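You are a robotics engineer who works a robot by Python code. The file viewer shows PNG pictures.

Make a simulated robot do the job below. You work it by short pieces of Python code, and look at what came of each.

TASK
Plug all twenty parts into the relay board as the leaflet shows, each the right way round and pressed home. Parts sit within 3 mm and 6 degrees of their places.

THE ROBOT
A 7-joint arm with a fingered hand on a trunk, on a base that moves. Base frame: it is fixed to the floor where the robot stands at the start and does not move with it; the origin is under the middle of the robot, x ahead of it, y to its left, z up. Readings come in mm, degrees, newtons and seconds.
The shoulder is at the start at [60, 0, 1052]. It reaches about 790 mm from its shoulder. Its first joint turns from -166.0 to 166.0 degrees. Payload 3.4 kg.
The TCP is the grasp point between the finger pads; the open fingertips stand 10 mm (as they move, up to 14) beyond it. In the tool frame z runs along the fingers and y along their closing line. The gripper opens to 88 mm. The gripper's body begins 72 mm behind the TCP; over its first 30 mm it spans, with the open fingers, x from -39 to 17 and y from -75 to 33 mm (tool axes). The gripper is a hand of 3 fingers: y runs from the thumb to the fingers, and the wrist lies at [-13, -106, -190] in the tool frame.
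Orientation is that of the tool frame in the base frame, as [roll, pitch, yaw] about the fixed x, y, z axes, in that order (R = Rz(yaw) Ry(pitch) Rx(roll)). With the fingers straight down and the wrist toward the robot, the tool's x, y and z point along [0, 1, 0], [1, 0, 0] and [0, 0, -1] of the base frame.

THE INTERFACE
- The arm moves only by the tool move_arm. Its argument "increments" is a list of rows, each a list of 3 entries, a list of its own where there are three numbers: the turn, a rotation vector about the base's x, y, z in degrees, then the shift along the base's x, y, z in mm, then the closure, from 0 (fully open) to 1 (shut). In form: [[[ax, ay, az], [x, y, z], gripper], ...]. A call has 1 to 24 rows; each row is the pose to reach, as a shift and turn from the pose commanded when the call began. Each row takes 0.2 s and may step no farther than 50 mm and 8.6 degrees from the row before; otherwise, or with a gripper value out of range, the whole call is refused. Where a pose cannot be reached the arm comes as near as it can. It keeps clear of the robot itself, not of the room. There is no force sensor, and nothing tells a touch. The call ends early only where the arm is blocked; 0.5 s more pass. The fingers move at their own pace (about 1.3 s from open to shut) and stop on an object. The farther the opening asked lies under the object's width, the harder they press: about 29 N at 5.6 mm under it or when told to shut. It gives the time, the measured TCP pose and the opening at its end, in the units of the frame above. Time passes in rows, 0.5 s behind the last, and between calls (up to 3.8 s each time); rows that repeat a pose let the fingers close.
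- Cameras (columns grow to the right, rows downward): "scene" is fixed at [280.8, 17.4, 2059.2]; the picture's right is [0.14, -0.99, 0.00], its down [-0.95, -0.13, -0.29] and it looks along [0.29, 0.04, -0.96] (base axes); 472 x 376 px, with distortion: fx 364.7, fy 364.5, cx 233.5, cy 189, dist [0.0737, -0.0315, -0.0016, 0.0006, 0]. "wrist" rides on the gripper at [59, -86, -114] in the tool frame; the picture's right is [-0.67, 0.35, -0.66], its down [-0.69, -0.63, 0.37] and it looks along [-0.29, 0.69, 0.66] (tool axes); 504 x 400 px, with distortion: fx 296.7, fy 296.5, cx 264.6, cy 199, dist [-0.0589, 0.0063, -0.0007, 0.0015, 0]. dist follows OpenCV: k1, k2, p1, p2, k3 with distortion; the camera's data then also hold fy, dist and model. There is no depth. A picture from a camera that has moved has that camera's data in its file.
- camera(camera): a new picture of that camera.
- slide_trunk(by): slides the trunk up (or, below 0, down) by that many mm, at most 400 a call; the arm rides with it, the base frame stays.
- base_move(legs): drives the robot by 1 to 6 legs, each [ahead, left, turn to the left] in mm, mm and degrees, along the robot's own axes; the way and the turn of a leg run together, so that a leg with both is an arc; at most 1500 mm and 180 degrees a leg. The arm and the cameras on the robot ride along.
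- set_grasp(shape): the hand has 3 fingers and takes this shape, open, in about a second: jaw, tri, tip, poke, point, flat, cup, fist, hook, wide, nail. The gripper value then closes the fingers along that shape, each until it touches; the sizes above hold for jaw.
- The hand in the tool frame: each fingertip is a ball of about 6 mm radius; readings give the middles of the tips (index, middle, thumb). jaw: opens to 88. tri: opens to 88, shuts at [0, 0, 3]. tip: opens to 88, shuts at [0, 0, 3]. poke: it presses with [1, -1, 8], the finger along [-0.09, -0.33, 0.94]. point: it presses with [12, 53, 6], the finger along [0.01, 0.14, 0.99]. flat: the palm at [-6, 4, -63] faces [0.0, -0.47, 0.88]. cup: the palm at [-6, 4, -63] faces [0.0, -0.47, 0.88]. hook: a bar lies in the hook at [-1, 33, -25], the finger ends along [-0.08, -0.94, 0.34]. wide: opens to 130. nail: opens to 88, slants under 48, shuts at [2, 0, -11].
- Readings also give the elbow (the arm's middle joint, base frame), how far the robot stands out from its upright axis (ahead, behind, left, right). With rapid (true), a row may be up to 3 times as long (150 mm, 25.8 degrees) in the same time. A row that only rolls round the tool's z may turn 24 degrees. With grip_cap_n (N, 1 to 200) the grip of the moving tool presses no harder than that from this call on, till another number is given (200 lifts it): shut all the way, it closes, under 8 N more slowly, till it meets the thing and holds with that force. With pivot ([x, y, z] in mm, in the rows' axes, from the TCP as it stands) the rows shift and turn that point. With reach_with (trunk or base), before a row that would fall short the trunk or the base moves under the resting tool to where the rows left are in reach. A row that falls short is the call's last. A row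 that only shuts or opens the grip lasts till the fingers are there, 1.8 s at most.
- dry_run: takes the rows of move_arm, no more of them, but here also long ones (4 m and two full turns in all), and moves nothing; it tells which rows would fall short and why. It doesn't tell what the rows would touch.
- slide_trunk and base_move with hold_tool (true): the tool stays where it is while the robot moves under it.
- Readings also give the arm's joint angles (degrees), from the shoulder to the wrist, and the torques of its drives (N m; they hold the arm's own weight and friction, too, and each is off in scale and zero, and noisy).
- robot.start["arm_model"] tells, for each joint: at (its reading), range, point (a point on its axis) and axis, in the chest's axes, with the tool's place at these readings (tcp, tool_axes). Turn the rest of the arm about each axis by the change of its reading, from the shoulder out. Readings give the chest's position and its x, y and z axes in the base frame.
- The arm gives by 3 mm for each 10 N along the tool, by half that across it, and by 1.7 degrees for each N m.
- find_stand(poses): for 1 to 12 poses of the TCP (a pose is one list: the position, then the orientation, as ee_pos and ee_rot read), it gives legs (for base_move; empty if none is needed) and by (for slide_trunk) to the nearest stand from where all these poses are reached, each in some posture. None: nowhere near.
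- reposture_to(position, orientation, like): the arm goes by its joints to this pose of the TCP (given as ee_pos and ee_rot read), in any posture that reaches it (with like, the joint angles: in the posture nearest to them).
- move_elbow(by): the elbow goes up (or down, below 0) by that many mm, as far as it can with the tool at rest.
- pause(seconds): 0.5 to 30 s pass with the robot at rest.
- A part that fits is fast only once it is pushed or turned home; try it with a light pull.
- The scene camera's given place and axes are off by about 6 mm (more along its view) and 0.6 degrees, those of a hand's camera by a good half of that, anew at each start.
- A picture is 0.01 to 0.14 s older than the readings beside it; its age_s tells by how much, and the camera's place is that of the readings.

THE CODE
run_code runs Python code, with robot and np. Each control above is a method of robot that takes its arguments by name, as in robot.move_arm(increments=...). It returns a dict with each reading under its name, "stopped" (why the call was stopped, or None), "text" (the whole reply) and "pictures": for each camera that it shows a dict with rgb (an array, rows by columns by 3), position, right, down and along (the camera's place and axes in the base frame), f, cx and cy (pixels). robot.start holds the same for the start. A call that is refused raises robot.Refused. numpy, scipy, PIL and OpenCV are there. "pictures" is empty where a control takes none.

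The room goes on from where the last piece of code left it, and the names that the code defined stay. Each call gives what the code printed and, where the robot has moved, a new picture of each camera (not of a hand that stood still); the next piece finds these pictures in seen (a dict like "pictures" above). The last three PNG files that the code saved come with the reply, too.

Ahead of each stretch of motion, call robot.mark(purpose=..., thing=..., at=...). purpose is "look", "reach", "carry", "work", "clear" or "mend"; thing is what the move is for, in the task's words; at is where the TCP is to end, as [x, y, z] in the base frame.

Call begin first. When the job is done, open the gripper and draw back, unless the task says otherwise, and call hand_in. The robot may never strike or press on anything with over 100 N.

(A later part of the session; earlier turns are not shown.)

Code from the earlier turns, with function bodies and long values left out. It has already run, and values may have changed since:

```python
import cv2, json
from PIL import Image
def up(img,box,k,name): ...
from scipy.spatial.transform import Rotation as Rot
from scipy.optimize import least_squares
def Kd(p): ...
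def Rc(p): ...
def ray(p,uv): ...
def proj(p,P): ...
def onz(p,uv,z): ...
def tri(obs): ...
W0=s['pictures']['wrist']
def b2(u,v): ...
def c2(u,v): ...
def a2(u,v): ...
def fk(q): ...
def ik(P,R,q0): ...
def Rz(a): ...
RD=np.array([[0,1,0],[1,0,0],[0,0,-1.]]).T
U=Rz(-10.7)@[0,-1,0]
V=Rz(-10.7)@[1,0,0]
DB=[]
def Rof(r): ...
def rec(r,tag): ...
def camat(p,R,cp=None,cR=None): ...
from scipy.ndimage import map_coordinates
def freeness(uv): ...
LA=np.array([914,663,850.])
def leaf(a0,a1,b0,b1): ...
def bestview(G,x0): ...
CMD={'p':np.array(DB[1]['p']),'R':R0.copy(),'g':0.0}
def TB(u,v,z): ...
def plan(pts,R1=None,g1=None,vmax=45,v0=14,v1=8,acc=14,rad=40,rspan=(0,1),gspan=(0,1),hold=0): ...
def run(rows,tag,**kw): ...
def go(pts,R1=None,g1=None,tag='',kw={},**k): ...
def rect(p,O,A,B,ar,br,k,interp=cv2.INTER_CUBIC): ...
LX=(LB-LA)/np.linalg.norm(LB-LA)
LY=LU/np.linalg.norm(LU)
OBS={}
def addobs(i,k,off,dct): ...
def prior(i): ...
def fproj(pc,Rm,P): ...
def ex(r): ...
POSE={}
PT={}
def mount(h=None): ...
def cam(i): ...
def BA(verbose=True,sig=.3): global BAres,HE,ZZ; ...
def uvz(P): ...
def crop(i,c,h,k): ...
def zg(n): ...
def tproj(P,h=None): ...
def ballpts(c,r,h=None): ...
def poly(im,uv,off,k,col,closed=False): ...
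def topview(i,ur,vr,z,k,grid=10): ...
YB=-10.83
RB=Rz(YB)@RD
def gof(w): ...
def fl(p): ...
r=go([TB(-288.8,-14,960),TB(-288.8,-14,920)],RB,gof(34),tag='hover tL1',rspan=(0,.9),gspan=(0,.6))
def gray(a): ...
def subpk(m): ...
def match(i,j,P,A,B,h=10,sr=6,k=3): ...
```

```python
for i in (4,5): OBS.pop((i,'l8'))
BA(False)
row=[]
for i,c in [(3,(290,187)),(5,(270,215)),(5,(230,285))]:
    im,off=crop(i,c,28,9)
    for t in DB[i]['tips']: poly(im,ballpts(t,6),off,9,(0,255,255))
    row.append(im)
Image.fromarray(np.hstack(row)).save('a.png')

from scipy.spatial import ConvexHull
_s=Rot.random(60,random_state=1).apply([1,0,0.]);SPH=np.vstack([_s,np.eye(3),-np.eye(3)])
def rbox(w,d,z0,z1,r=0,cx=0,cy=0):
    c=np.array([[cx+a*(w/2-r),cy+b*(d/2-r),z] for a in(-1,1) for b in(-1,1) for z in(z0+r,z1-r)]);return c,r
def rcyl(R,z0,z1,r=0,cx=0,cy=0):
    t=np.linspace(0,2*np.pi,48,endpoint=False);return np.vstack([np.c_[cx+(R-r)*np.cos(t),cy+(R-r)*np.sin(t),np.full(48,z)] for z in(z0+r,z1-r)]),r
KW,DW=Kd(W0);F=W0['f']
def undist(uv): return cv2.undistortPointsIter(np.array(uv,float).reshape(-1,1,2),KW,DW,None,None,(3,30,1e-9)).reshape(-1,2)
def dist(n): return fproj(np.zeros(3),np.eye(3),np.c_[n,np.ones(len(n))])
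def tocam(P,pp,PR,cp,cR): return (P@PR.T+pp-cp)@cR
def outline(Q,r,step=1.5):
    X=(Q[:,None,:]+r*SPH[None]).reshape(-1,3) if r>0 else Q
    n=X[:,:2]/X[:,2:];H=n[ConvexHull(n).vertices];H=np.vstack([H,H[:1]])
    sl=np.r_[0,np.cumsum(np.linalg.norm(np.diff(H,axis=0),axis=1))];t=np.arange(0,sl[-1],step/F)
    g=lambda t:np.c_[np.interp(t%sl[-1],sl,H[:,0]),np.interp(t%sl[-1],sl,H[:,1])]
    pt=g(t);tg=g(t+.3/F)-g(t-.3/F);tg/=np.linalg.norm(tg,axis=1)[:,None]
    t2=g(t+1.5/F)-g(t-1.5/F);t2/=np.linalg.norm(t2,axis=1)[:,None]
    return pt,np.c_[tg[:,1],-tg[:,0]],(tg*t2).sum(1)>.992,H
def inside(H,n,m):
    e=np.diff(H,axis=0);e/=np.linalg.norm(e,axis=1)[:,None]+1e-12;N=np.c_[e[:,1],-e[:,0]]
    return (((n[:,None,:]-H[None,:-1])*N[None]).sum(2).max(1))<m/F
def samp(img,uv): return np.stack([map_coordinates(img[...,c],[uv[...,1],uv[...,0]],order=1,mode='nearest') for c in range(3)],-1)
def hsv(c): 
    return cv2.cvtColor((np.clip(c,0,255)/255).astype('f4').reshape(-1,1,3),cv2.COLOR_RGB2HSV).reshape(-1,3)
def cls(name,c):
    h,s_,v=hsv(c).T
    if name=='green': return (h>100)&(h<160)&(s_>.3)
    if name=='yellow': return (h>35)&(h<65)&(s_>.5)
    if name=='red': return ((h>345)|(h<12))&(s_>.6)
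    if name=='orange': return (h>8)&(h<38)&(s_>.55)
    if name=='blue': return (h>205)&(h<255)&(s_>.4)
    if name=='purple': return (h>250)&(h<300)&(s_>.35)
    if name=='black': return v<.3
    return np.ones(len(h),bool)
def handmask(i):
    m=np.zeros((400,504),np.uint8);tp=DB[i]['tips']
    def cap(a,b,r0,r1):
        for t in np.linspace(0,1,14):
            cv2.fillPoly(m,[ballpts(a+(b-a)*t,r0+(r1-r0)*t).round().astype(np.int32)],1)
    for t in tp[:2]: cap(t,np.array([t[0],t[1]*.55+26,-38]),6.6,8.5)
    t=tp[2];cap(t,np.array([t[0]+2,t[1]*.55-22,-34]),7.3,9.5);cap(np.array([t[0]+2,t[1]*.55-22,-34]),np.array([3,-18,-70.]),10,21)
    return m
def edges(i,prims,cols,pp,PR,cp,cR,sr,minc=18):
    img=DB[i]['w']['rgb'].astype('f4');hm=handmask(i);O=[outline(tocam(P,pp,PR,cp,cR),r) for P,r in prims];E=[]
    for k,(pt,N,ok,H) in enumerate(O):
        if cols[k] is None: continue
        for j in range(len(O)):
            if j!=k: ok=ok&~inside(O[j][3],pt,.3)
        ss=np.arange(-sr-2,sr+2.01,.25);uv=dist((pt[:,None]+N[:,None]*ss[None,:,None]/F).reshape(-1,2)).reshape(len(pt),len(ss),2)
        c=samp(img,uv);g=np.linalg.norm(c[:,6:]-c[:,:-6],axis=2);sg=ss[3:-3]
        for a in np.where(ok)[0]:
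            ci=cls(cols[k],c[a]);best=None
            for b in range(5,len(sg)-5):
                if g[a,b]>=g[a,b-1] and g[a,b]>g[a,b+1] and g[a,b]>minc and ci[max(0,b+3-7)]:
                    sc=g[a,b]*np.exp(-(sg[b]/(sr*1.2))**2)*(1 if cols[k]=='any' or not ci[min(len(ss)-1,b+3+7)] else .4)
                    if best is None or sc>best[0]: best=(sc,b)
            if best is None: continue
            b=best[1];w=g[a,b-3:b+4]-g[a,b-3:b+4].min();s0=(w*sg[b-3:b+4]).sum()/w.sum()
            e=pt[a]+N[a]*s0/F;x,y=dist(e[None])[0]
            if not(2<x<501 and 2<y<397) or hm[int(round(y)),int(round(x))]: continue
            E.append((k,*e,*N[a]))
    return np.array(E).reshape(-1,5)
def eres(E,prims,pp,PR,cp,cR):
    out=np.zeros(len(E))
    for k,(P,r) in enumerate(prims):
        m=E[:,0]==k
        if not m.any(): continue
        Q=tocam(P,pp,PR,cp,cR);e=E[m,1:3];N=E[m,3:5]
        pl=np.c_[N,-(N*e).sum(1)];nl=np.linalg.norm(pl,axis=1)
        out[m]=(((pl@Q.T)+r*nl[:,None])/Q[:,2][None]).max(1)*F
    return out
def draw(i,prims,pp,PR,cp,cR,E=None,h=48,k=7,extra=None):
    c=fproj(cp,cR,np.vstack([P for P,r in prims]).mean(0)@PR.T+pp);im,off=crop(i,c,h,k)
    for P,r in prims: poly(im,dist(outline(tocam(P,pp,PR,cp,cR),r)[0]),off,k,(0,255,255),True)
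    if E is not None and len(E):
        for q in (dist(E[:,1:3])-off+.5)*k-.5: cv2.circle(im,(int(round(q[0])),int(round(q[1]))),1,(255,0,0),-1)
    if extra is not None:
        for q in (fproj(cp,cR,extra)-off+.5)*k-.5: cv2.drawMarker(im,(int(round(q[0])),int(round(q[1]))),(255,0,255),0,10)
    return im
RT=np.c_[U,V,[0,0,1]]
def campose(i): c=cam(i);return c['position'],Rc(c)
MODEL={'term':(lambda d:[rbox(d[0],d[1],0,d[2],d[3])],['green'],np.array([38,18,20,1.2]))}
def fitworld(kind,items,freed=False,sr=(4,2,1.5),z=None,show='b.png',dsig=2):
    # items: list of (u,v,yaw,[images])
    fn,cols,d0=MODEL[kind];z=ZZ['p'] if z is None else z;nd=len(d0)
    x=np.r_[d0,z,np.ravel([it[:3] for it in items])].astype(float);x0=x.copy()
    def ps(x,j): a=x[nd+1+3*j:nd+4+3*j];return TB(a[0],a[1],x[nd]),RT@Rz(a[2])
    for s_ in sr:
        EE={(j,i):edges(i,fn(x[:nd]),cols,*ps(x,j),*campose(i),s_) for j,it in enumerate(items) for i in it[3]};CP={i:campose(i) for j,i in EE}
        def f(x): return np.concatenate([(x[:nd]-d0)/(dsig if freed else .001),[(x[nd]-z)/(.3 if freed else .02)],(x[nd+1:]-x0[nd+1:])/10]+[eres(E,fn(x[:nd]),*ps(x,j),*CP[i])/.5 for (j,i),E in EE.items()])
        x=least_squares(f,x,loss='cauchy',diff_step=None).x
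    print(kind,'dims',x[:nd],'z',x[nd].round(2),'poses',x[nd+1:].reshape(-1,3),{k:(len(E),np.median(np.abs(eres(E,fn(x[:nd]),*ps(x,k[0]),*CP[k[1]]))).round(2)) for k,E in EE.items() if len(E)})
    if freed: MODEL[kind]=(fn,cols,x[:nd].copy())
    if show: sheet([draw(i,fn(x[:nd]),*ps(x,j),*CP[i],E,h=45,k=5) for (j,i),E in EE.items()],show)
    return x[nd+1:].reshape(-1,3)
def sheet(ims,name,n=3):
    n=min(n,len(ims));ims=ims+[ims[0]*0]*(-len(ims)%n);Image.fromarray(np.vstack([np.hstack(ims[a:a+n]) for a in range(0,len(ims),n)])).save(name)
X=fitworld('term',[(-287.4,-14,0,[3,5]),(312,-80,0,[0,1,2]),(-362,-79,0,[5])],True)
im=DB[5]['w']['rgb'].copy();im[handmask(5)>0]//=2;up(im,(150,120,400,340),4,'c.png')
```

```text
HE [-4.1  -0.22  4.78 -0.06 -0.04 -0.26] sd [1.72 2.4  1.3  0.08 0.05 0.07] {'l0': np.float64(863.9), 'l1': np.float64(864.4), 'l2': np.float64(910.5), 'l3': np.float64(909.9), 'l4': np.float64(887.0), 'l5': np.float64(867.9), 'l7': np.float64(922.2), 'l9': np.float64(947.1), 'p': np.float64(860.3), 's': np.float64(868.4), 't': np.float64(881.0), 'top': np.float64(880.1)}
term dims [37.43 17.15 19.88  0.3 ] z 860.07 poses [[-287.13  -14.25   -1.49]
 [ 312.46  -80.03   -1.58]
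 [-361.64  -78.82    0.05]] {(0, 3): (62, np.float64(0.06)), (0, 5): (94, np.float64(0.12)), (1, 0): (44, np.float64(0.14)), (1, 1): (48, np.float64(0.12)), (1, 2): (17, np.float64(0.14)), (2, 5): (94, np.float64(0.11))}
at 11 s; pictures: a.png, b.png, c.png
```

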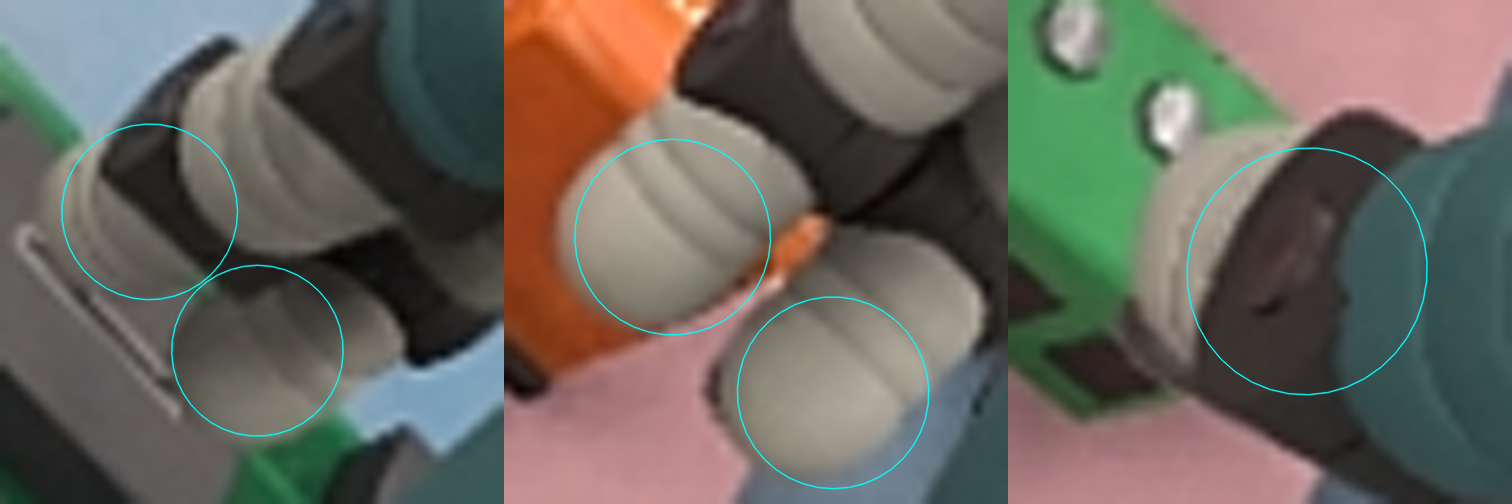

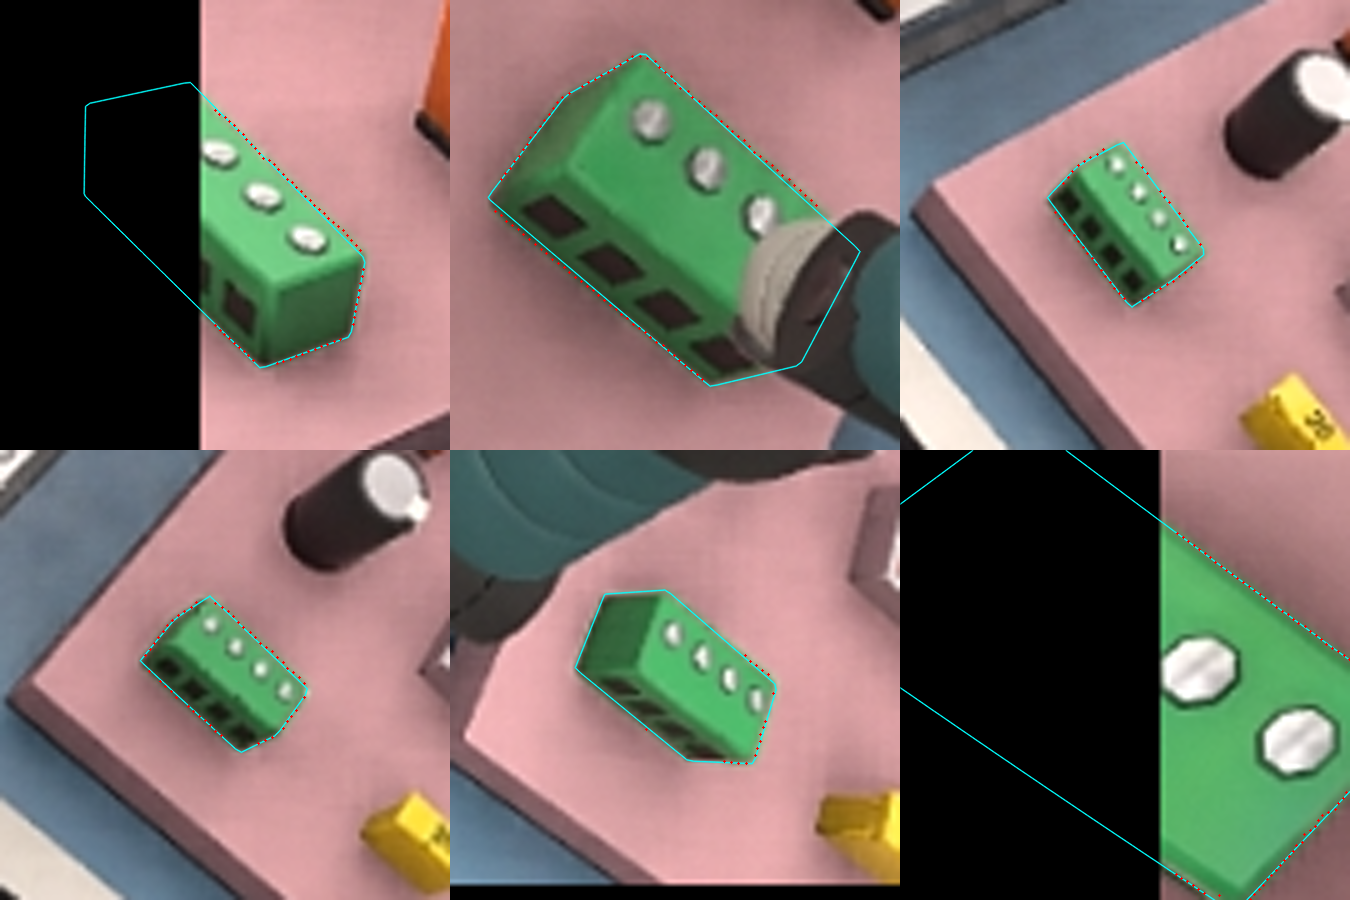

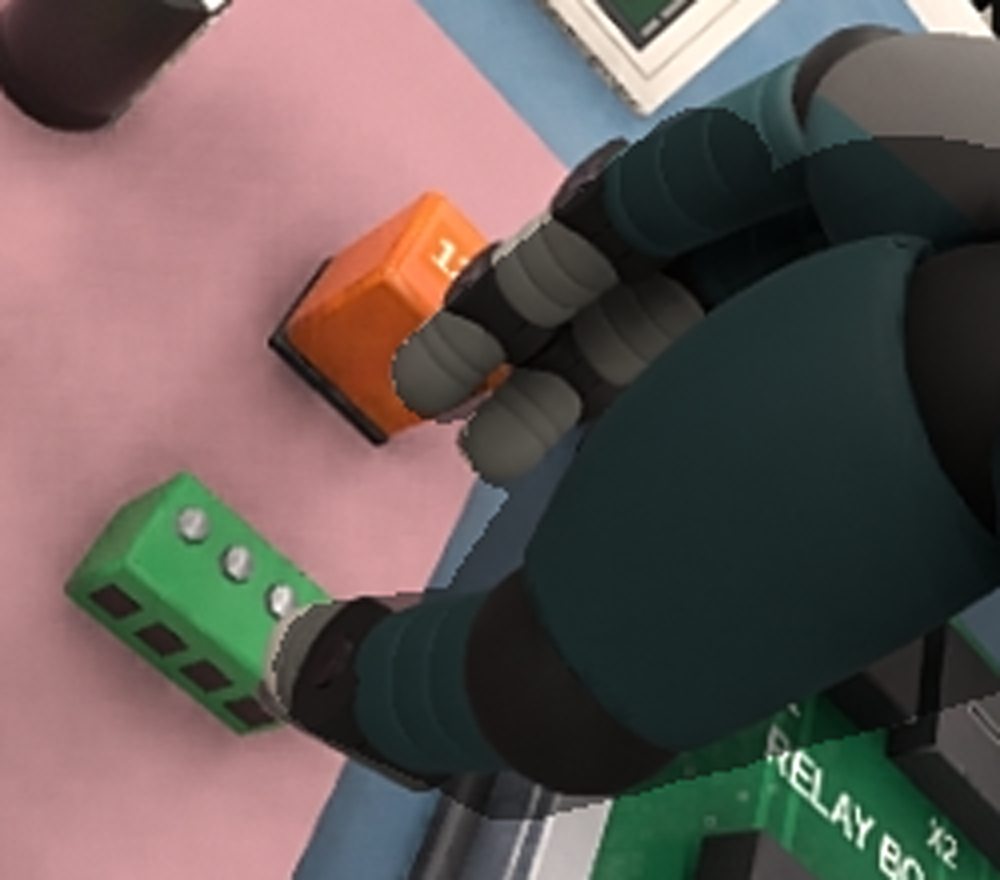

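```python
def eres(E,prims,pp,PR,cp,cR):
    out=np.zeros(len(E))
    for k,(P,r) in enumerate(prims):
        m=E[:,0]==k
        if not m.any(): continue
        Q=tocam(P,pp,PR,cp,cR);n=Q[:,:2]/Q[:,2:];vi=ConvexHull(n).vertices;A=n[vi];B=np.roll(A,-1,0);za=Q[vi,2];zb=np.roll(za,-1)
        e=E[m,1:3];N=E[m,3:5];D=B-A;l2=(D*D).sum(1)
        W=e[:,None]-A[None];t=np.clip((W*D).sum(2)/l2,0,1);dd=np.linalg.norm(W-t[...,None]*D,axis=2);j=dd.argmin(1);ar=np.arange(len(e))
        ins=((W[...,0]*D[:,1]-W[...,1]*D[:,0]).max(1))<0
        z=za[j]+(zb[j]-za[j])*t[ar,j];nl=np.sqrt(1+(N*e).sum(1)**2)
        out[m]=(r*nl/z-dd[ar,j]*np.where(ins,-1,1))*F
    return out
MODEL={'term':(lambda d:[rbox(d[0],d[1],0,d[2],d[3])],['green'],np.array([38,18,20,1.2]))}
X=fitworld('term',[(-287.4,-14,0,[3,5]),(312,-80,0,[0,1,2]),(-362,-79,0,[5])],True)
print(uvz(POSE[5][0]),Rot.from_matrix(POSE[5][1]@RB.T).as_rotvec(degrees=True))
```

```text
term dims [37.23 17.   20.6  -0.06] z 859.86 poses [[-287.21  -14.38   -0.1 ]
 [ 312.39  -80.17   -0.47]
 [-361.54  -78.89    0.08]] {(0, 3): (64, np.float64(0.06)), (0, 5): (95, np.float64(0.1)), (1, 0): (45, np.float64(0.16)), (1, 1): (48, np.float64(0.14)), (1, 2): (18, np.float64(0.19)), (2, 5): (90, np.float64(0.09))}
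[-288.24  -12.02  919.84] [ 0.07 -0.1  -0.2 ]
at 11 s; pictures: b.png
```

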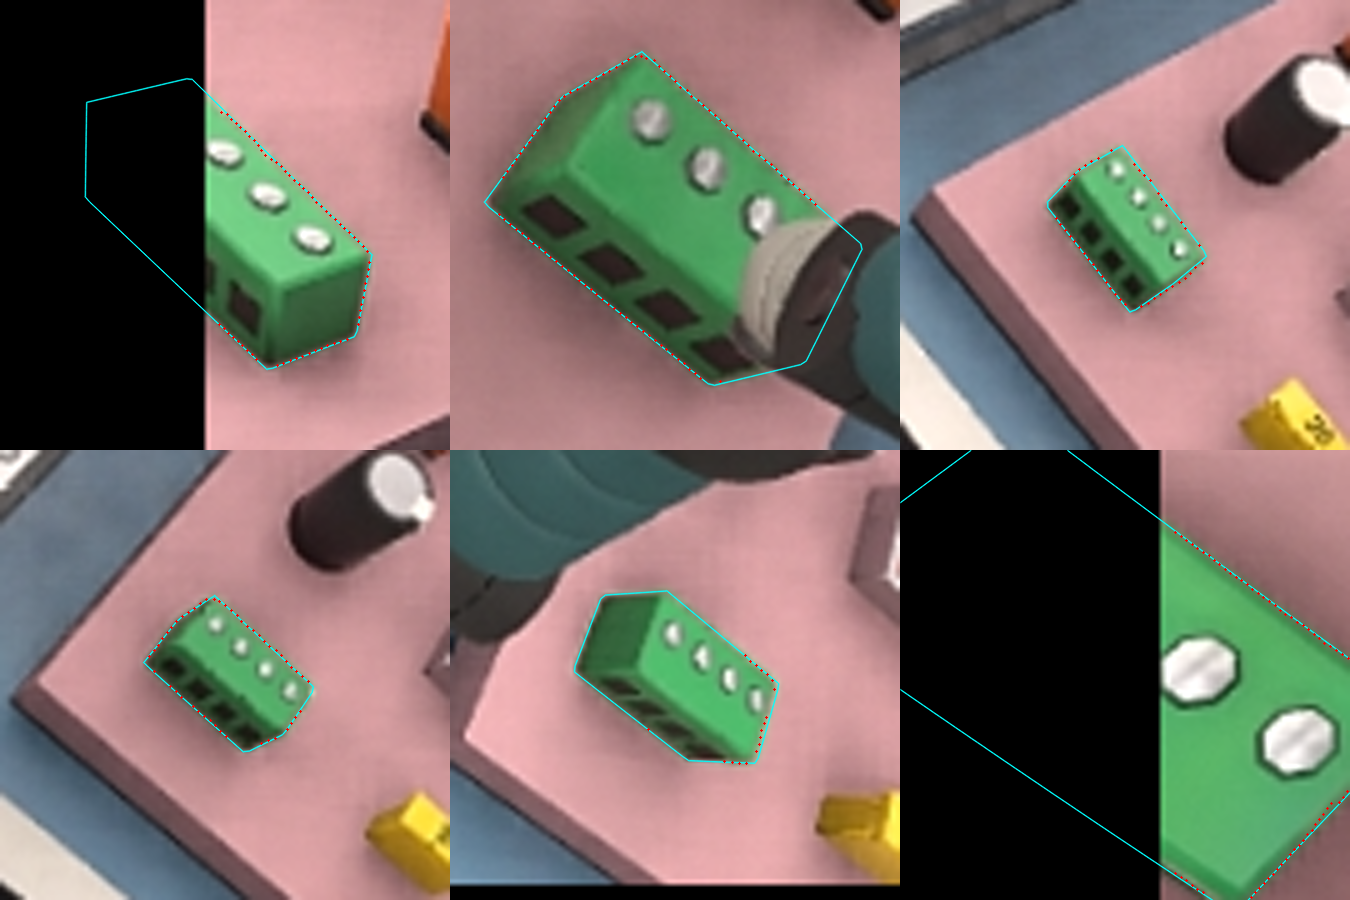

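```python
MODEL['term']=(MODEL['term'][0],['green'],np.array([37.3,17.05,20.6,0.0]))
def cur():
    i=len(DB)-1;return POSE.get(i) or prior(i)
def tocmd(P,R=None):
    p,Rm=cur();return (CMD['p']+(np.array(P)-p)),(None if R is None else R@Rm.T@CMD['R'])
def chain(*segs):
    # segs: (pts,R1,g1,kwargs) planned one after another as one list of rows
    save=dict(CMD);rows=[]
    for pts,R1,g1,k in segs:
        rr=plan(pts,R1,g1,**k) if pts is not None else [[[0,0,0],[0,0,0],g1]]
        p0,Rs=CMD['p'],CMD['R']
        for a,b,g in rr: rows.append([list(map(float,Rot.from_matrix(ex(a)@Rs@save['R'].T).as_rotvec(degrees=True))),list(map(float,p0+b-save['p'])),float(g)])
        CMD.update(p=p0+rr[-1][1],R=ex(rr[-1][0])@Rs,g=rr[-1][2])
    CMD.update(save);return rows
Z=np.array([0,0,1.])
G,GR=tocmd(TB(-288.7,-13.8,874.5),RB)
rows=chain(([G+Z*22,G],GR,None,dict(vmax=18,v0=10,v1=3,acc=5,rad=10,rspan=(0,.6),hold=1)),(None,None,1.0,{}))
r=run(rows,'grip tL1');print(r['fingertips'])
up(DB[-1]['w']['rgb'],(170,170,330,320),7,'a.png')
```

```text
6 grip tL1 t 14.4 pos [637.7, 330.1, 874.6] rot [179.9, 0.0, 79.4] open 11.7 q [-6.3, 41.3, 41.9, 99.4, -83.0, 44.9, 96.2] stopped None
   rows 7 meas-cmd [-0.5  -1.06 -0.06] cam-cmd [ 0.87 -0.31 -1.26] rot [ 0.05 -0.19  0.03] tq [0.27, -9.76, 3.03, -3.32, -0.16, -0.02, 0.03]
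[[5.0, 12.1, 3.5], [-8.1, 12.8, 2.4], [1.1, -12.5, 2.4]]
at 14 s; pictures: scene, wrist, a.png
```

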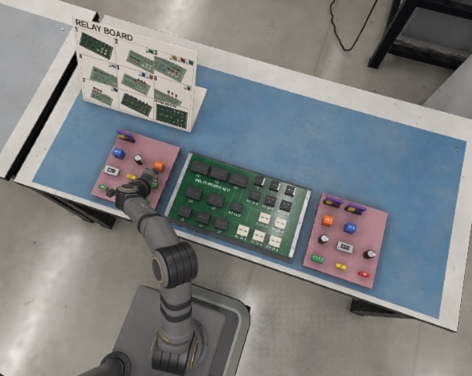

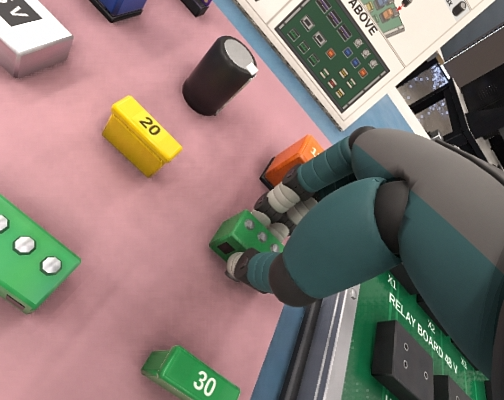

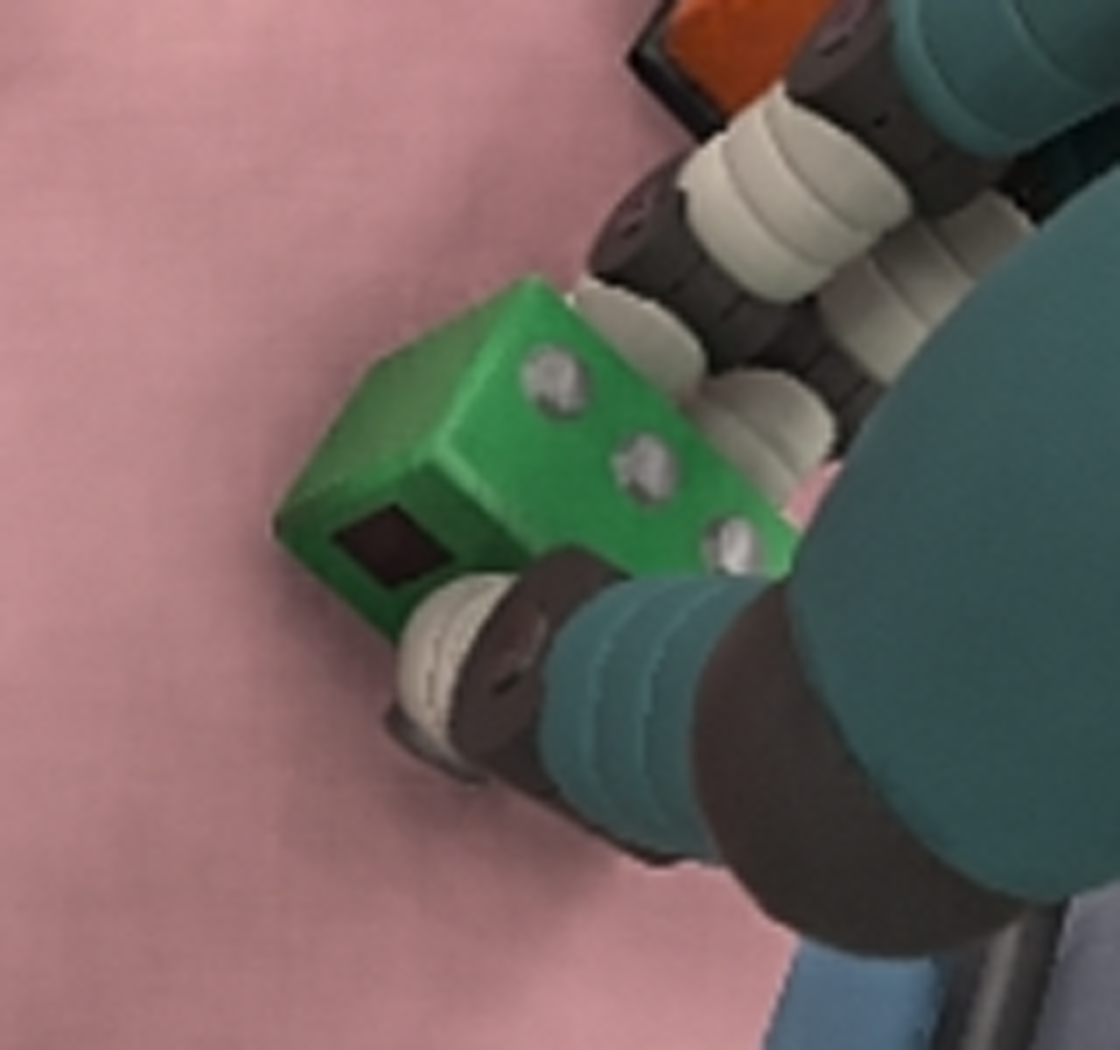

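```python
_cls0=cls
def cls(name,c):
    h,s_,v=hsv(c).T
    if name=='grey': return (v<.6)&((s_<.25)|(v<.16))
    if name=='white': return (v>.4)&(s_<.3)
    return _cls0(name,c)
def m(*n): return uvz(np.mean([PT[x] for x in n],0))[:2]
SK={}
for j in '123':
    SK['J'+j]=m('J%sb'%j,'J%sc'%j);SK['C'+j]=m('C%sa'%j,'C%sb'%j);SK['X'+j]=m('X%sa'%j,'X%sb'%j)
for j in '12345': SK['F'+j]=m('F%sa'%j,'F%sb'%j)
for j in '1234': SK['K'+j]=(m('K%sa'%j,'K%sb'%j)+m('K%sc'%j))/2
for j in '12': SK['U'+j]=(m('U%sa'%j,'U%sb'%j)+m('U%sc'%j))/2
print({k:v.round(1) for k,v in sorted(SK.items())})
def orange_free(): pass
OBJ={}
def seeobjs(i,objs,cp,cR,sr,extra=[]):
    # objs: name->(prims,cols,pp,PR); edges with occlusion by nearer objects
    Hs={}
    for n,(pr,co,pp,PR) in list(objs.items())+[('x%d'%a,e) for a,e in enumerate(extra)]:
        Q=tocam(np.vstack([P for P,r in pr]),pp,PR,cp,cR)
        if Q[:,2].min()<30 or (Q[:,0]/Q[:,2]).min()>.9 or (Q[:,0]/Q[:,2]).max()<-1 or (Q[:,1]/Q[:,2]).min()>.75 or (Q[:,1]/Q[:,2]).max()<-.75: continue
        Hs[n]=(outline(Q,max(r for P,r in pr))[3],np.linalg.norm(Q.mean(0)))
    out={}
    for n in Hs:
        if n not in objs: continue
        E=edges(i,*objs[n],cp,cR,sr)
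        for m_ in Hs:
            if m_!=n and len(E): E=E[~inside(Hs[m_][0],E[:,1:3],2)]
        if len(E)>=8: out[n]=E
    return out
_hm=handmask;_HM={}
def handmask(i):
    if i not in _HM:
        m_=_hm(i).copy();cv2.fillPoly(m_,[np.array([(345,135),(365,124),(420,126),(504,163),(504,400),(435,400),(395,262),(400,180)])],1);_HM[i]=cv2.dilate(m_,np.ones((5,5),np.uint8))
    return _HM[i]
SD={'J':[41,35.5],'F':[35,31.5],'K':[34,31],'C':[30.5,31],'U':[52.5,37.5],'X':[58,39]}
names=sorted(SK);kinds=sorted(SD)
x=np.r_[879.5,866,-.1,np.ravel([SD[k] for k in kinds]),np.ravel([SK[n]-[0,.5] for n in names])];x0=x.copy()
def sockobjs(x):
    return {n:([rbox(*x[3+2*kinds.index(n[0]):5+2*kinds.index(n[0])],x[1]-x[0],0)],['white' if n[0]=='F' else 'grey'],TB(*x[15+2*j:17+2*j],x[0]),RT@Rz(x[2])) for j,n in enumerate(names)}
CP={i:campose(i) for i in range(6)}
for sr in (3,1.5):
    ob=sockobjs(x);EE={i:seeobjs(i,ob,*CP[i],sr) for i in CP}
    def f(x):
        ob=sockobjs(x);return np.concatenate([(x-x0)/3]+[eres(E,ob[n][0],*ob[n][2:],*CP[i])/.4 for i in EE for n,E in EE[i].items()])
    x=least_squares(f,x,loss='cauchy',max_nfev=12).x
print(x[:3],dict(zip(kinds,x[3:15].reshape(-1,2).round(1).tolist())))
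for j,n in enumerate(names): print(n,x[15+2*j:17+2*j],x[15+2*j:17+2*j]-SK[n])
XS=x.copy();OBJ=sockobjs(x)
def drawall(i,objs,EE=None,box=(0,0,504,400),k=3,name='a.png',cpose=None):
    cp,cR=cpose or campose(i);x0,y0,x1,y1=box;im=cv2.resize(DB[i]['w']['rgb'][y0:y1,x0:x1],None,fx=k,fy=k,interpolation=cv2.INTER_CUBIC);off=(x0,y0)
    for n,(pr,co,pp,PR) in objs.items():
        for P,r in pr:
            Q=tocam(P,pp,PR,cp,cR)
            if Q[:,2].min()>30 and np.abs(Q[:,:2]/Q[:,2:]).max()<1.4: poly(im,dist(outline(Q,r)[0]),off,k,(0,255,255),True)
    for E in (EE or {}).values():
        for q in (dist(E[:,1:3])-off+.5)*k-.5: cv2.circle(im,(int(round(q[0])),int(round(q[1]))),1,(255,0,0),-1)
    if name: Image.fromarray(im).save(name)
    return im
drawall(3,OBJ,EE[3])
```

```text
{'C1': array([ 57.7, 113.5]), 'C2': array([112.1, 113.7]), 'C3': array([167.3, 113.3]), 'F1': array([ 57.7, -70.4]), 'F2': array([112.6, -70.5]), 'F3': array([167.5, -70.6]), 'F4': array([112.6,  -7.5]), 'F5': array([167.6,  -7.5]), 'J1': array([-147.1,  -70.2]), 'J2': array([-82.1, -70.4]), 'J3': array([-17.2, -70.3]), 'K1': array([12.7, -0.5]), 'K2': array([57.7, 57.4]), 'K3': array([112.7,  57.4]), 'K4': array([167.3,  57.3]), 'U1': array([-142.2,    0.2]), 'U2': array([-62.2,  -0.2]), 'X1': array([-152.7,   93.1]), 'X2': array([-82.6,  93. ]), 'X3': array([-12.7,  93. ])}
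[879.16 864.03  -0.11] {'C': [31.5, 30.9], 'F': [35.4, 31.4], 'J': [41.4, 35.9], 'K': [35.4, 31.1], 'U': [53.1, 38.0], 'X': [59.3, 38.8]}
C1 [ 57.72 113.75] [0.05 0.25]
C2 [112.54 113.7 ] [ 0.46 -0.04]
C3 [167.59 113.68] [0.26 0.38]
F1 [ 57.52 -70.38] [-0.21 -0.  ]
F2 [112.52 -70.45] [-0.12  0.08]
F3 [167.5  -70.49] [-0.01  0.07]
F4 [112.52  -7.27] [-0.12  0.21]
F5 [167.58  -7.41] [-0.03  0.09]
J1 [-146.54  -70.46] [ 0.58 -0.28]
J2 [-82.14 -70.28] [-0.03  0.11]
J3 [-17.19 -70.71] [ 0.04 -0.4 ]
K1 [12.79 -0.32] [0.11 0.21]
K2 [57.8  57.58] [0.15 0.22]
K3 [112.69  57.72] [0.   0.31]
K4 [167.58  57.46] [0.31 0.17]
U1 [-141.95    0.04] [ 0.24 -0.11]
U2 [-62.25  -0.16] [-0.1   0.09]
X1 [-152.14   93.36] [0.53 0.27]
X2 [-82.36  93.19] [0.21 0.15]
X3 [-12.24  92.97] [ 0.43 -0.  ]
at 14 s; pictures: a.png
```

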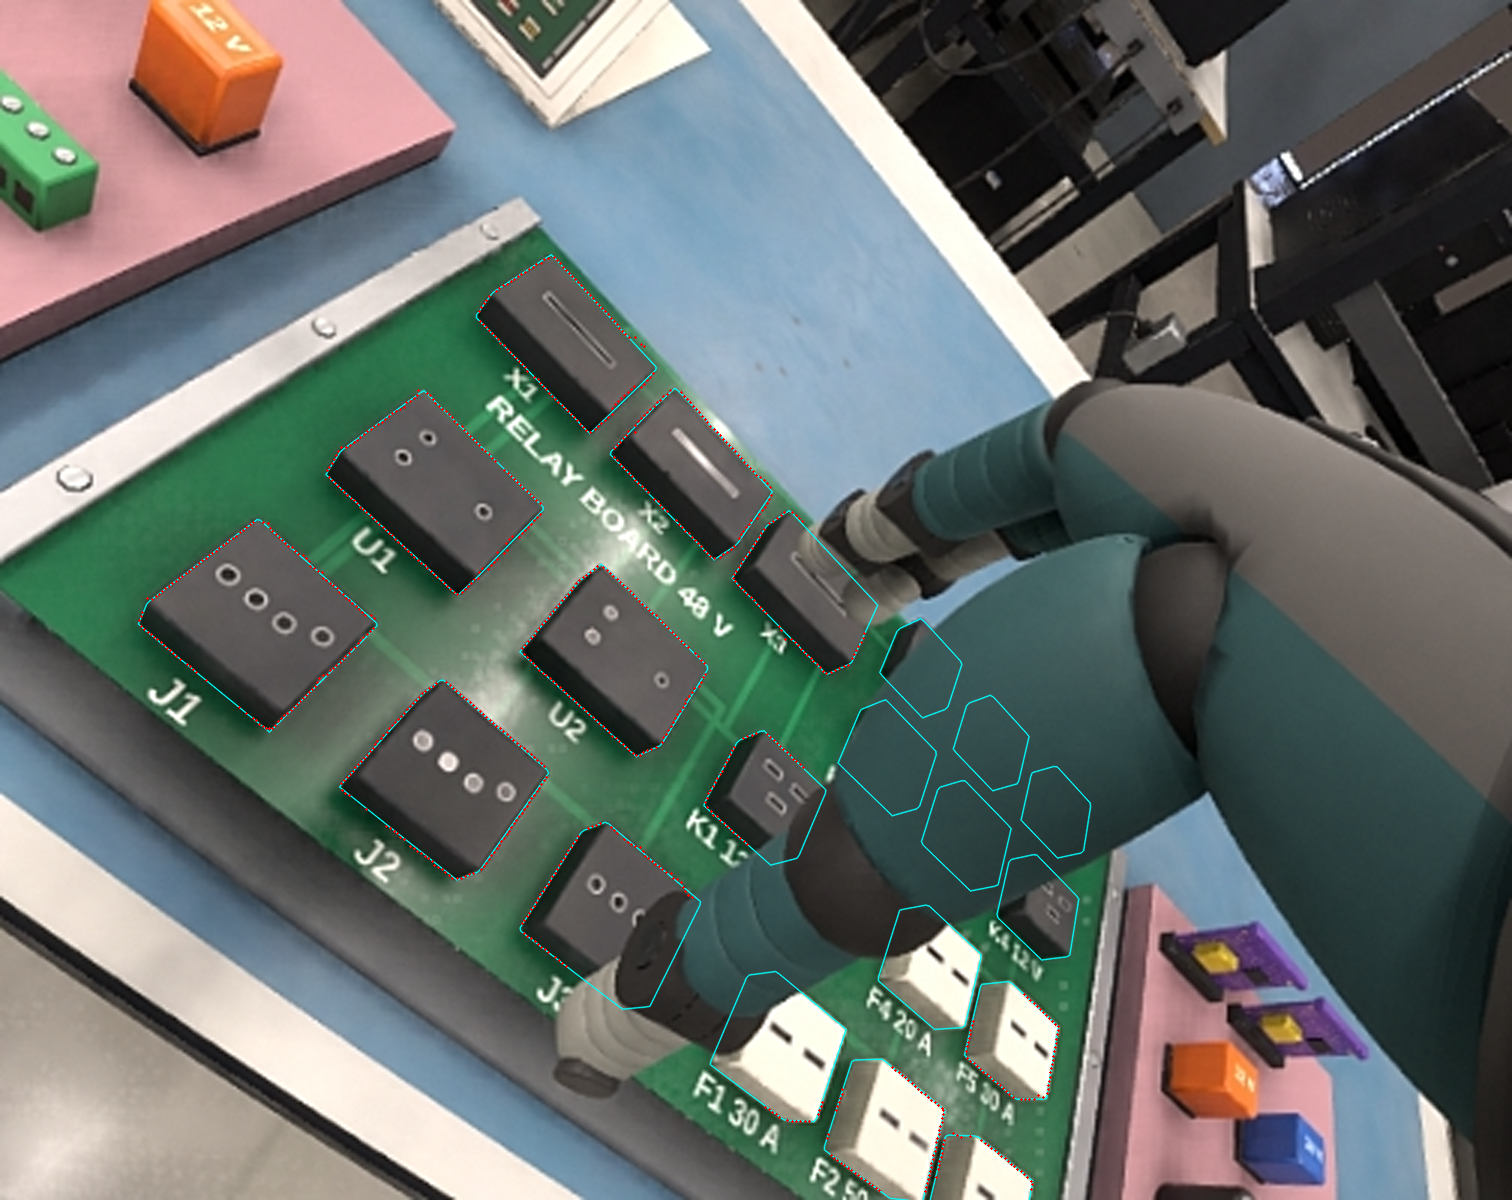

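```python
NOM=dict(J1=(-155,-70),J2=(-90,-70),J3=(-25,-70),F1=(50,-70),F2=(105,-70),F3=(160,-70),F4=(105,-7),F5=(160,-7),U1=(-150,0),U2=(-70,0),K1=(5,0),K2=(50,58),K3=(105,58),K4=(160,58),C1=(50,114),C2=(105,114),C3=(160,114),X1=(-160,93.4),X2=(-90,93.4),X3=(-20,93.4))
A=np.array([NOM[n] for n in names],float);B=(XS[15:].reshape(-1,2)+np.array([SK[n] for n in names]))/2
rr=least_squares(lambda t:(A@Rz(t[2])[:2,:2].T+t[:2]-B).ravel(),[7,0,0]);print(rr.x,np.abs(rr.fun).max())
x=XS.copy();x[15:]=(A@Rz(rr.x[2])[:2,:2].T+rr.x[:2]).ravel();x[2]=rr.x[2];OBJ=sockobjs(x);ZS=x[0];YS=rr.x[2]
SK={n:x[15+2*j:17+2*j] for j,n in enumerate(names)}
PARTS={'tL1':('term',None,-287.2,-14.4,-.1),'tR':('term',None,312.4,-80.2,-.3),'tL2':('term',None,-361.5,-78.9,0)}
ZP=859.9;ZZ['p']=ZP
def pobj(kind,col,pp,PR):
    fn,cols,d=MODEL[kind];return (fn(d),[col if c=='col' else c for c in cols],pp,PR)
def setpart(n,kind,col,u,v,yaw,z=None):
    PARTS[n]=(kind,col,u,v,yaw);OBJ[n]=pobj(kind,col,TB(u,v,ZP if z is None else z),RT@Rz(yaw))
for n,a in list(PARTS.items()): setpart(n,*a)
def localize(i=-1,extra=[],skip=(),srs=(4,2,1.2),quiet=False):
    i=i%len(DB);p0,Ra=prior(i);cp0,cR0=mount();e=np.zeros(6);ob={n:o for n,o in OBJ.items() if n not in skip}
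    def cps(e): R=ex(e[3:])@Ra;return p0+e[:3]+R@cp0,R@cR0
    for sr in srs:
        ext=[(pr,co,p0+e[:3]+ex(e[3:])@Ra@pp,ex(e[3:])@Ra@PR) for pr,co,pp,PR in extra]
        EE=seeobjs(i,ob,*cps(e),sr,ext)
        def f(e):
            c=cps(e);return np.concatenate([e[:3]/.7,e[3:]/.1]+[eres(E,ob[n][0],*ob[n][2:],*c)/.7 for n,E in EE.items()])
        r=least_squares(f,e,loss='cauchy',f_scale=.8,max_nfev=15);e=r.x
    POSE[i]=(p0+e[:3],ex(e[3:])@Ra);c=cps(e);DB[i]['EE']=EE
    if not quiet: print('loc',i,'d',e,'uvz',uvz(POSE[i][0]),'rot',RT.T@Rot.from_matrix(POSE[i][1]@RB.T).as_rotvec(degrees=True),{n:(len(E),float(np.median(np.abs(eres(E,ob[n][0],*ob[n][2:],*c))).round(2))) for n,E in EE.items()})
    return EE
localize(6,skip=['tL1'])
MODEL['fuse']=(lambda d:[rbox(d[0],d[1],0,d[4]-d[5]+.5,0),rbox(d[2],d[3],d[4]-d[5],d[4],d[6])],['col','col'],np.array([30,10,33,12,20,4,1.]))
MODEL['relay']=(lambda d:[rbox(d[0],d[1],d[5],d[2],d[6]),rbox(d[3],d[4],0,d[5],0)],['col','black'],np.array([28,24,33,29.3,25.3,2.2,1.5]))
MODEL['cap']=(lambda d:[rcyl(d[0],0,d[1],d[2])],['black'],np.array([11,33,1.5]))
MODEL['dc']=(lambda d:[rbox(d[0],d[1],0,d[2],d[3])],['any'],np.array([46,28,14,.8]))
MODEL['card']=(lambda d:[rbox(d[0],d[1],0,d[2],0,cy=d[8]),rbox(d[3],2,d[2],d[4]-3,0),rbox(d[5],d[6],d[4]-d[7],d[4],1)],['black','purple','purple'],np.array([48,9,6,46,44,48,6,4,0.]))
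for i in (0,1,2,4,5,6):
    pass
def tri2(obs): 
    X,r=tri([(cam(i),np.array(uv,float)) for i,uv in obs]);return uvz(X),r
print('yelL',tri2([(5,(110,176)),(6,(150,126))]))
print('capL',tri2([(5,(191,105)),(6,(236,53)),(4,(96,320))]))
print('yelR',tri2([(0,(207,223)),(1,(236,269)),(2,(328,391))]))
print('blueR',tri2([(0,(259,178)),(1,(274,204)),(2,(356,300))]))
print('orR',tri2([(0,(232,141)),(1,(243,173)),(3,(414,359))]))
print('capR1',tri2([(0,(209,155)),(1,(226,198))]))
print('capR2',tri2([(0,(270,235)),(2,(386,368))]))
print('dcR',tri2([(0,(230,202)),(1,(252,238)),(2,(336,339))]))
print('red',uvz(onz(cam(0),[240,265],880)),'g2',uvz(onz(cam(5),[148,383],880)),uvz(onz(cam(6),[205,383],880)))
```

```text
[ 7.65 -0.37 -0.02] 0.5397155226297912
loc 6 d [-0.62  0.48  3.91  1.81  1.31  0.51] uvz [-288.98  -16.17  877.92] rot [-1.45  1.52  0.75] {'U1': (72, 0.29), 'tL2': (151, 0.1)}
yelL (array([-360.53,  -21.03,  894.85]), [array([-0., -0.]), array([0., 0.])])
capL (array([-362.15,   50.32,  901.16]), [array([ 0.8, -1.5]), array([0.5, 3.9]), array([-1.7, -0.6])])
yelR (array([387.28, -79.45, 880.23]), [array([-0.2,  0.7]), array([-0.3, -0.7]), array([0.6, 0.1])])
blueR (array([384.73,  41.22, 901.29]), [array([-1.2, -0.2]), array([-0.8,  2.3]), array([ 2.4, -2.8])])
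orR (array([312.4 ,  50.29, 895.78]), [array([-0.1,  0.2]), array([-0.2, -0.1]), array([ 0.3, -0.1])])
capR1 (array([312.22, -17.15, 901.75]), [array([-0.2,  0.1]), array([ 0.2, -0.1])])
capR2 (array([462.5 , -15.95, 901.64]), [array([ 0.1, -0.1]), array([-0.1,  0.1])])
dcR (array([388.08, -15.98, 875.52]), [array([0.4, 0.5]), array([-0.7, -0.8]), array([0.4, 0.5])])
red [[462.92 -78.96 880.  ]] g2 [[-285.65  -78.98  880.  ]] [[-281.67  -78.73  880.  ]]
at 14 s; pictures: none, as the robot has not moved
```

```python
def rob(r,c=1.): return np.sign(r)*c*np.sqrt(np.log1p((r/c)**2))
def localize(i=-1,extra=[],skip=(),srs=(4,2,1.2),quiet=False):
    i=i%len(DB);p0,Ra=prior(i);cp0,cR0=mount();e=np.zeros(6);ob={n:o for n,o in OBJ.items() if n not in skip}
    def cps(e): R=ex(e[3:])@Ra;return p0+e[:3]+R@cp0,R@cR0
    for sr in srs:
        ext=[(pr,co,p0+e[:3]+ex(e[3:])@Ra@pp,ex(e[3:])@Ra@PR) for pr,co,pp,PR in extra]+[OBJ[n] for n in skip if n in OBJ]
        EE=seeobjs(i,ob,*cps(e),sr,ext)
        def f(e):
            c=cps(e);return np.concatenate([e[:3]/.7,e[3:]/.1]+[rob(eres(E,ob[n][0],*ob[n][2:],*c)/(.3*sr+.2))*(.3*sr+.2)/.9 for n,E in EE.items()])
        r=least_squares(f,e,max_nfev=15);e=r.x
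    POSE[i]=(p0+e[:3],ex(e[3:])@Ra);c=cps(e);DB[i]['EE']=EE
    if not quiet: print('loc',i,'d',e,'uvz',uvz(POSE[i][0]),'rot',RT.T@Rot.from_matrix(POSE[i][1]@RB.T).as_rotvec(degrees=True),' '.join('%s:%d/%.2f'%(n,len(E),np.median(np.abs(eres(E,ob[n][0],*ob[n][2:],*c)))) for n,E in EE.items()))
    return EE
def fitworld(kind,items,freed=False,sr=(5,2.5,1.5),z=None,show='b.png',dsig=2,h=45,k=5):
    # items: list of (name,col,u,v,yaw,[images])
    fn,cols,d0=MODEL[kind];z=ZP if z is None else z;nd=len(d0)
    x=np.r_[d0,z,np.ravel([it[2:5] for it in items])].astype(float);x0=x.copy()
    def ps(x,j): a=x[nd+1+3*j:nd+4+3*j];return TB(a[0],a[1],x[nd]),RT@Rz(a[2])
    for s_ in sr:
        EE={(j,i):edges(i,fn(x[:nd]),[it[1] if c=='col' else c for c in cols],*ps(x,j),*campose(i),s_) for j,it in enumerate(items) for i in it[5]};CP={i:campose(i) for j,i in EE};c=.3*s_+.1
        def f(x): return np.concatenate([(x[:nd]-d0)/(dsig if freed else .001),[(x[nd]-z)/(.1 if freed else .02)],(x[nd+1:]-x0[nd+1:])/np.tile([10,10,2],len(items))]+[rob(eres(E,fn(x[:nd]),*ps(x,j),*CP[i])/c)*c/.7 for (j,i),E in EE.items()])
        x=least_squares(f,x,max_nfev=20).x
    print(kind,'dims',x[:nd],'z',x[nd].round(2),' '.join('%s/%d:%d/%.2f'%(items[q[0]][0],q[1],len(E),np.median(np.abs(eres(E,fn(x[:nd]),*ps(x,q[0]),*CP[q[1]])))) for q,E in EE.items() if len(E)))
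    if freed: MODEL[kind]=(fn,cols,x[:nd].copy())
    for j,it in enumerate(items): a=x[nd+1+3*j:nd+4+3*j];setpart(it[0],kind,it[1],*a,z=z);print('  ',it[0],a)
    if show: sheet([draw(i,fn(x[:nd]),*ps(x,j),*CP[i],E,h=h,k=k) for (j,i),E in EE.items()],show,4 if len(EE)>6 else 3)
POSE.pop(6)
MODEL['cap']=(MODEL['cap'][0],['black'],np.array([12.5,41,1.5]))
fitworld('cap',[('cL',None,-362,50,0,[4,5]),('cR1',None,312.3,-16,0,[0,1]),('cR2',None,462.5,-16,0,[0,2])],True,show='a.png')
MODEL['relay']=(MODEL['relay'][0],['col','black'],np.array([28,24,35,29.5,25.5,2.2,1.5]))
fitworld('relay',[('oL','orange',-287,51.5,0,[3,4,5]),('bL','blue',-437,52,0,[4,5]),('oR','orange',312.4,50,0,[0,1,3]),('bR','blue',387,50,0,[0,1,3])],True,show='b.png',h=38)
fitworld('fuse',[('yL','yellow',-362,-14,0,[5]),('yR','yellow',387.3,-80,0,[0,1,2]),('rR','red',462.5,-80,0,[0]),('gL2','green',-286,-79,0,[5])],True,show='c.png')
```

```text
cap dims [13.05 37.77  0.14] z 859.86 cL/4:38/0.15 cL/5:84/0.25 cR1/0:36/0.13 cR1/1:39/0.13 cR2/0:37/0.14 cR2/2:57/0.12
   cL [-362.34   51.7    -0.48]
   cR1 [312.49 -14.74   0.15]
   cR2 [462.62 -15.14  -0.06]
relay dims [29.69 26.91 35.4  29.09 25.18  3.64  3.11] z 859.83 oL/3:74/0.16 oL/4:82/0.27 oL/5:67/0.14 bL/4:72/0.22 bL/5:109/0.14 oR/0:39/0.40 oR/1:43/0.18 oR/3:59/0.16 bR/0:35/0.13 bR/1:40/0.10 bR/3:23/0.12
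   oL [-287.12   51.03    0.14]
   bL [-436.91   51.16    0.18]
   oR [312.65  49.8    0.26]
   bR [387.57  49.84  -0.26]
fuse dims [28.19  7.38 30.35 10.4  23.39  4.27  1.09] z 859.87 yL/5:125/0.15 yR/0:38/0.21 yR/1:36/0.16 yR/2:35/0.32 rR/0:37/0.12 gL2/5:98/0.12
   yL [-361.95  -14.49   -0.23]
   yR [387.26 -80.72  -0.99]
   rR [462.16 -81.02  -0.22]
   gL2 [-287.1   -79.12   -0.27]
at 14 s; pictures: a.png, b.png, c.png
```

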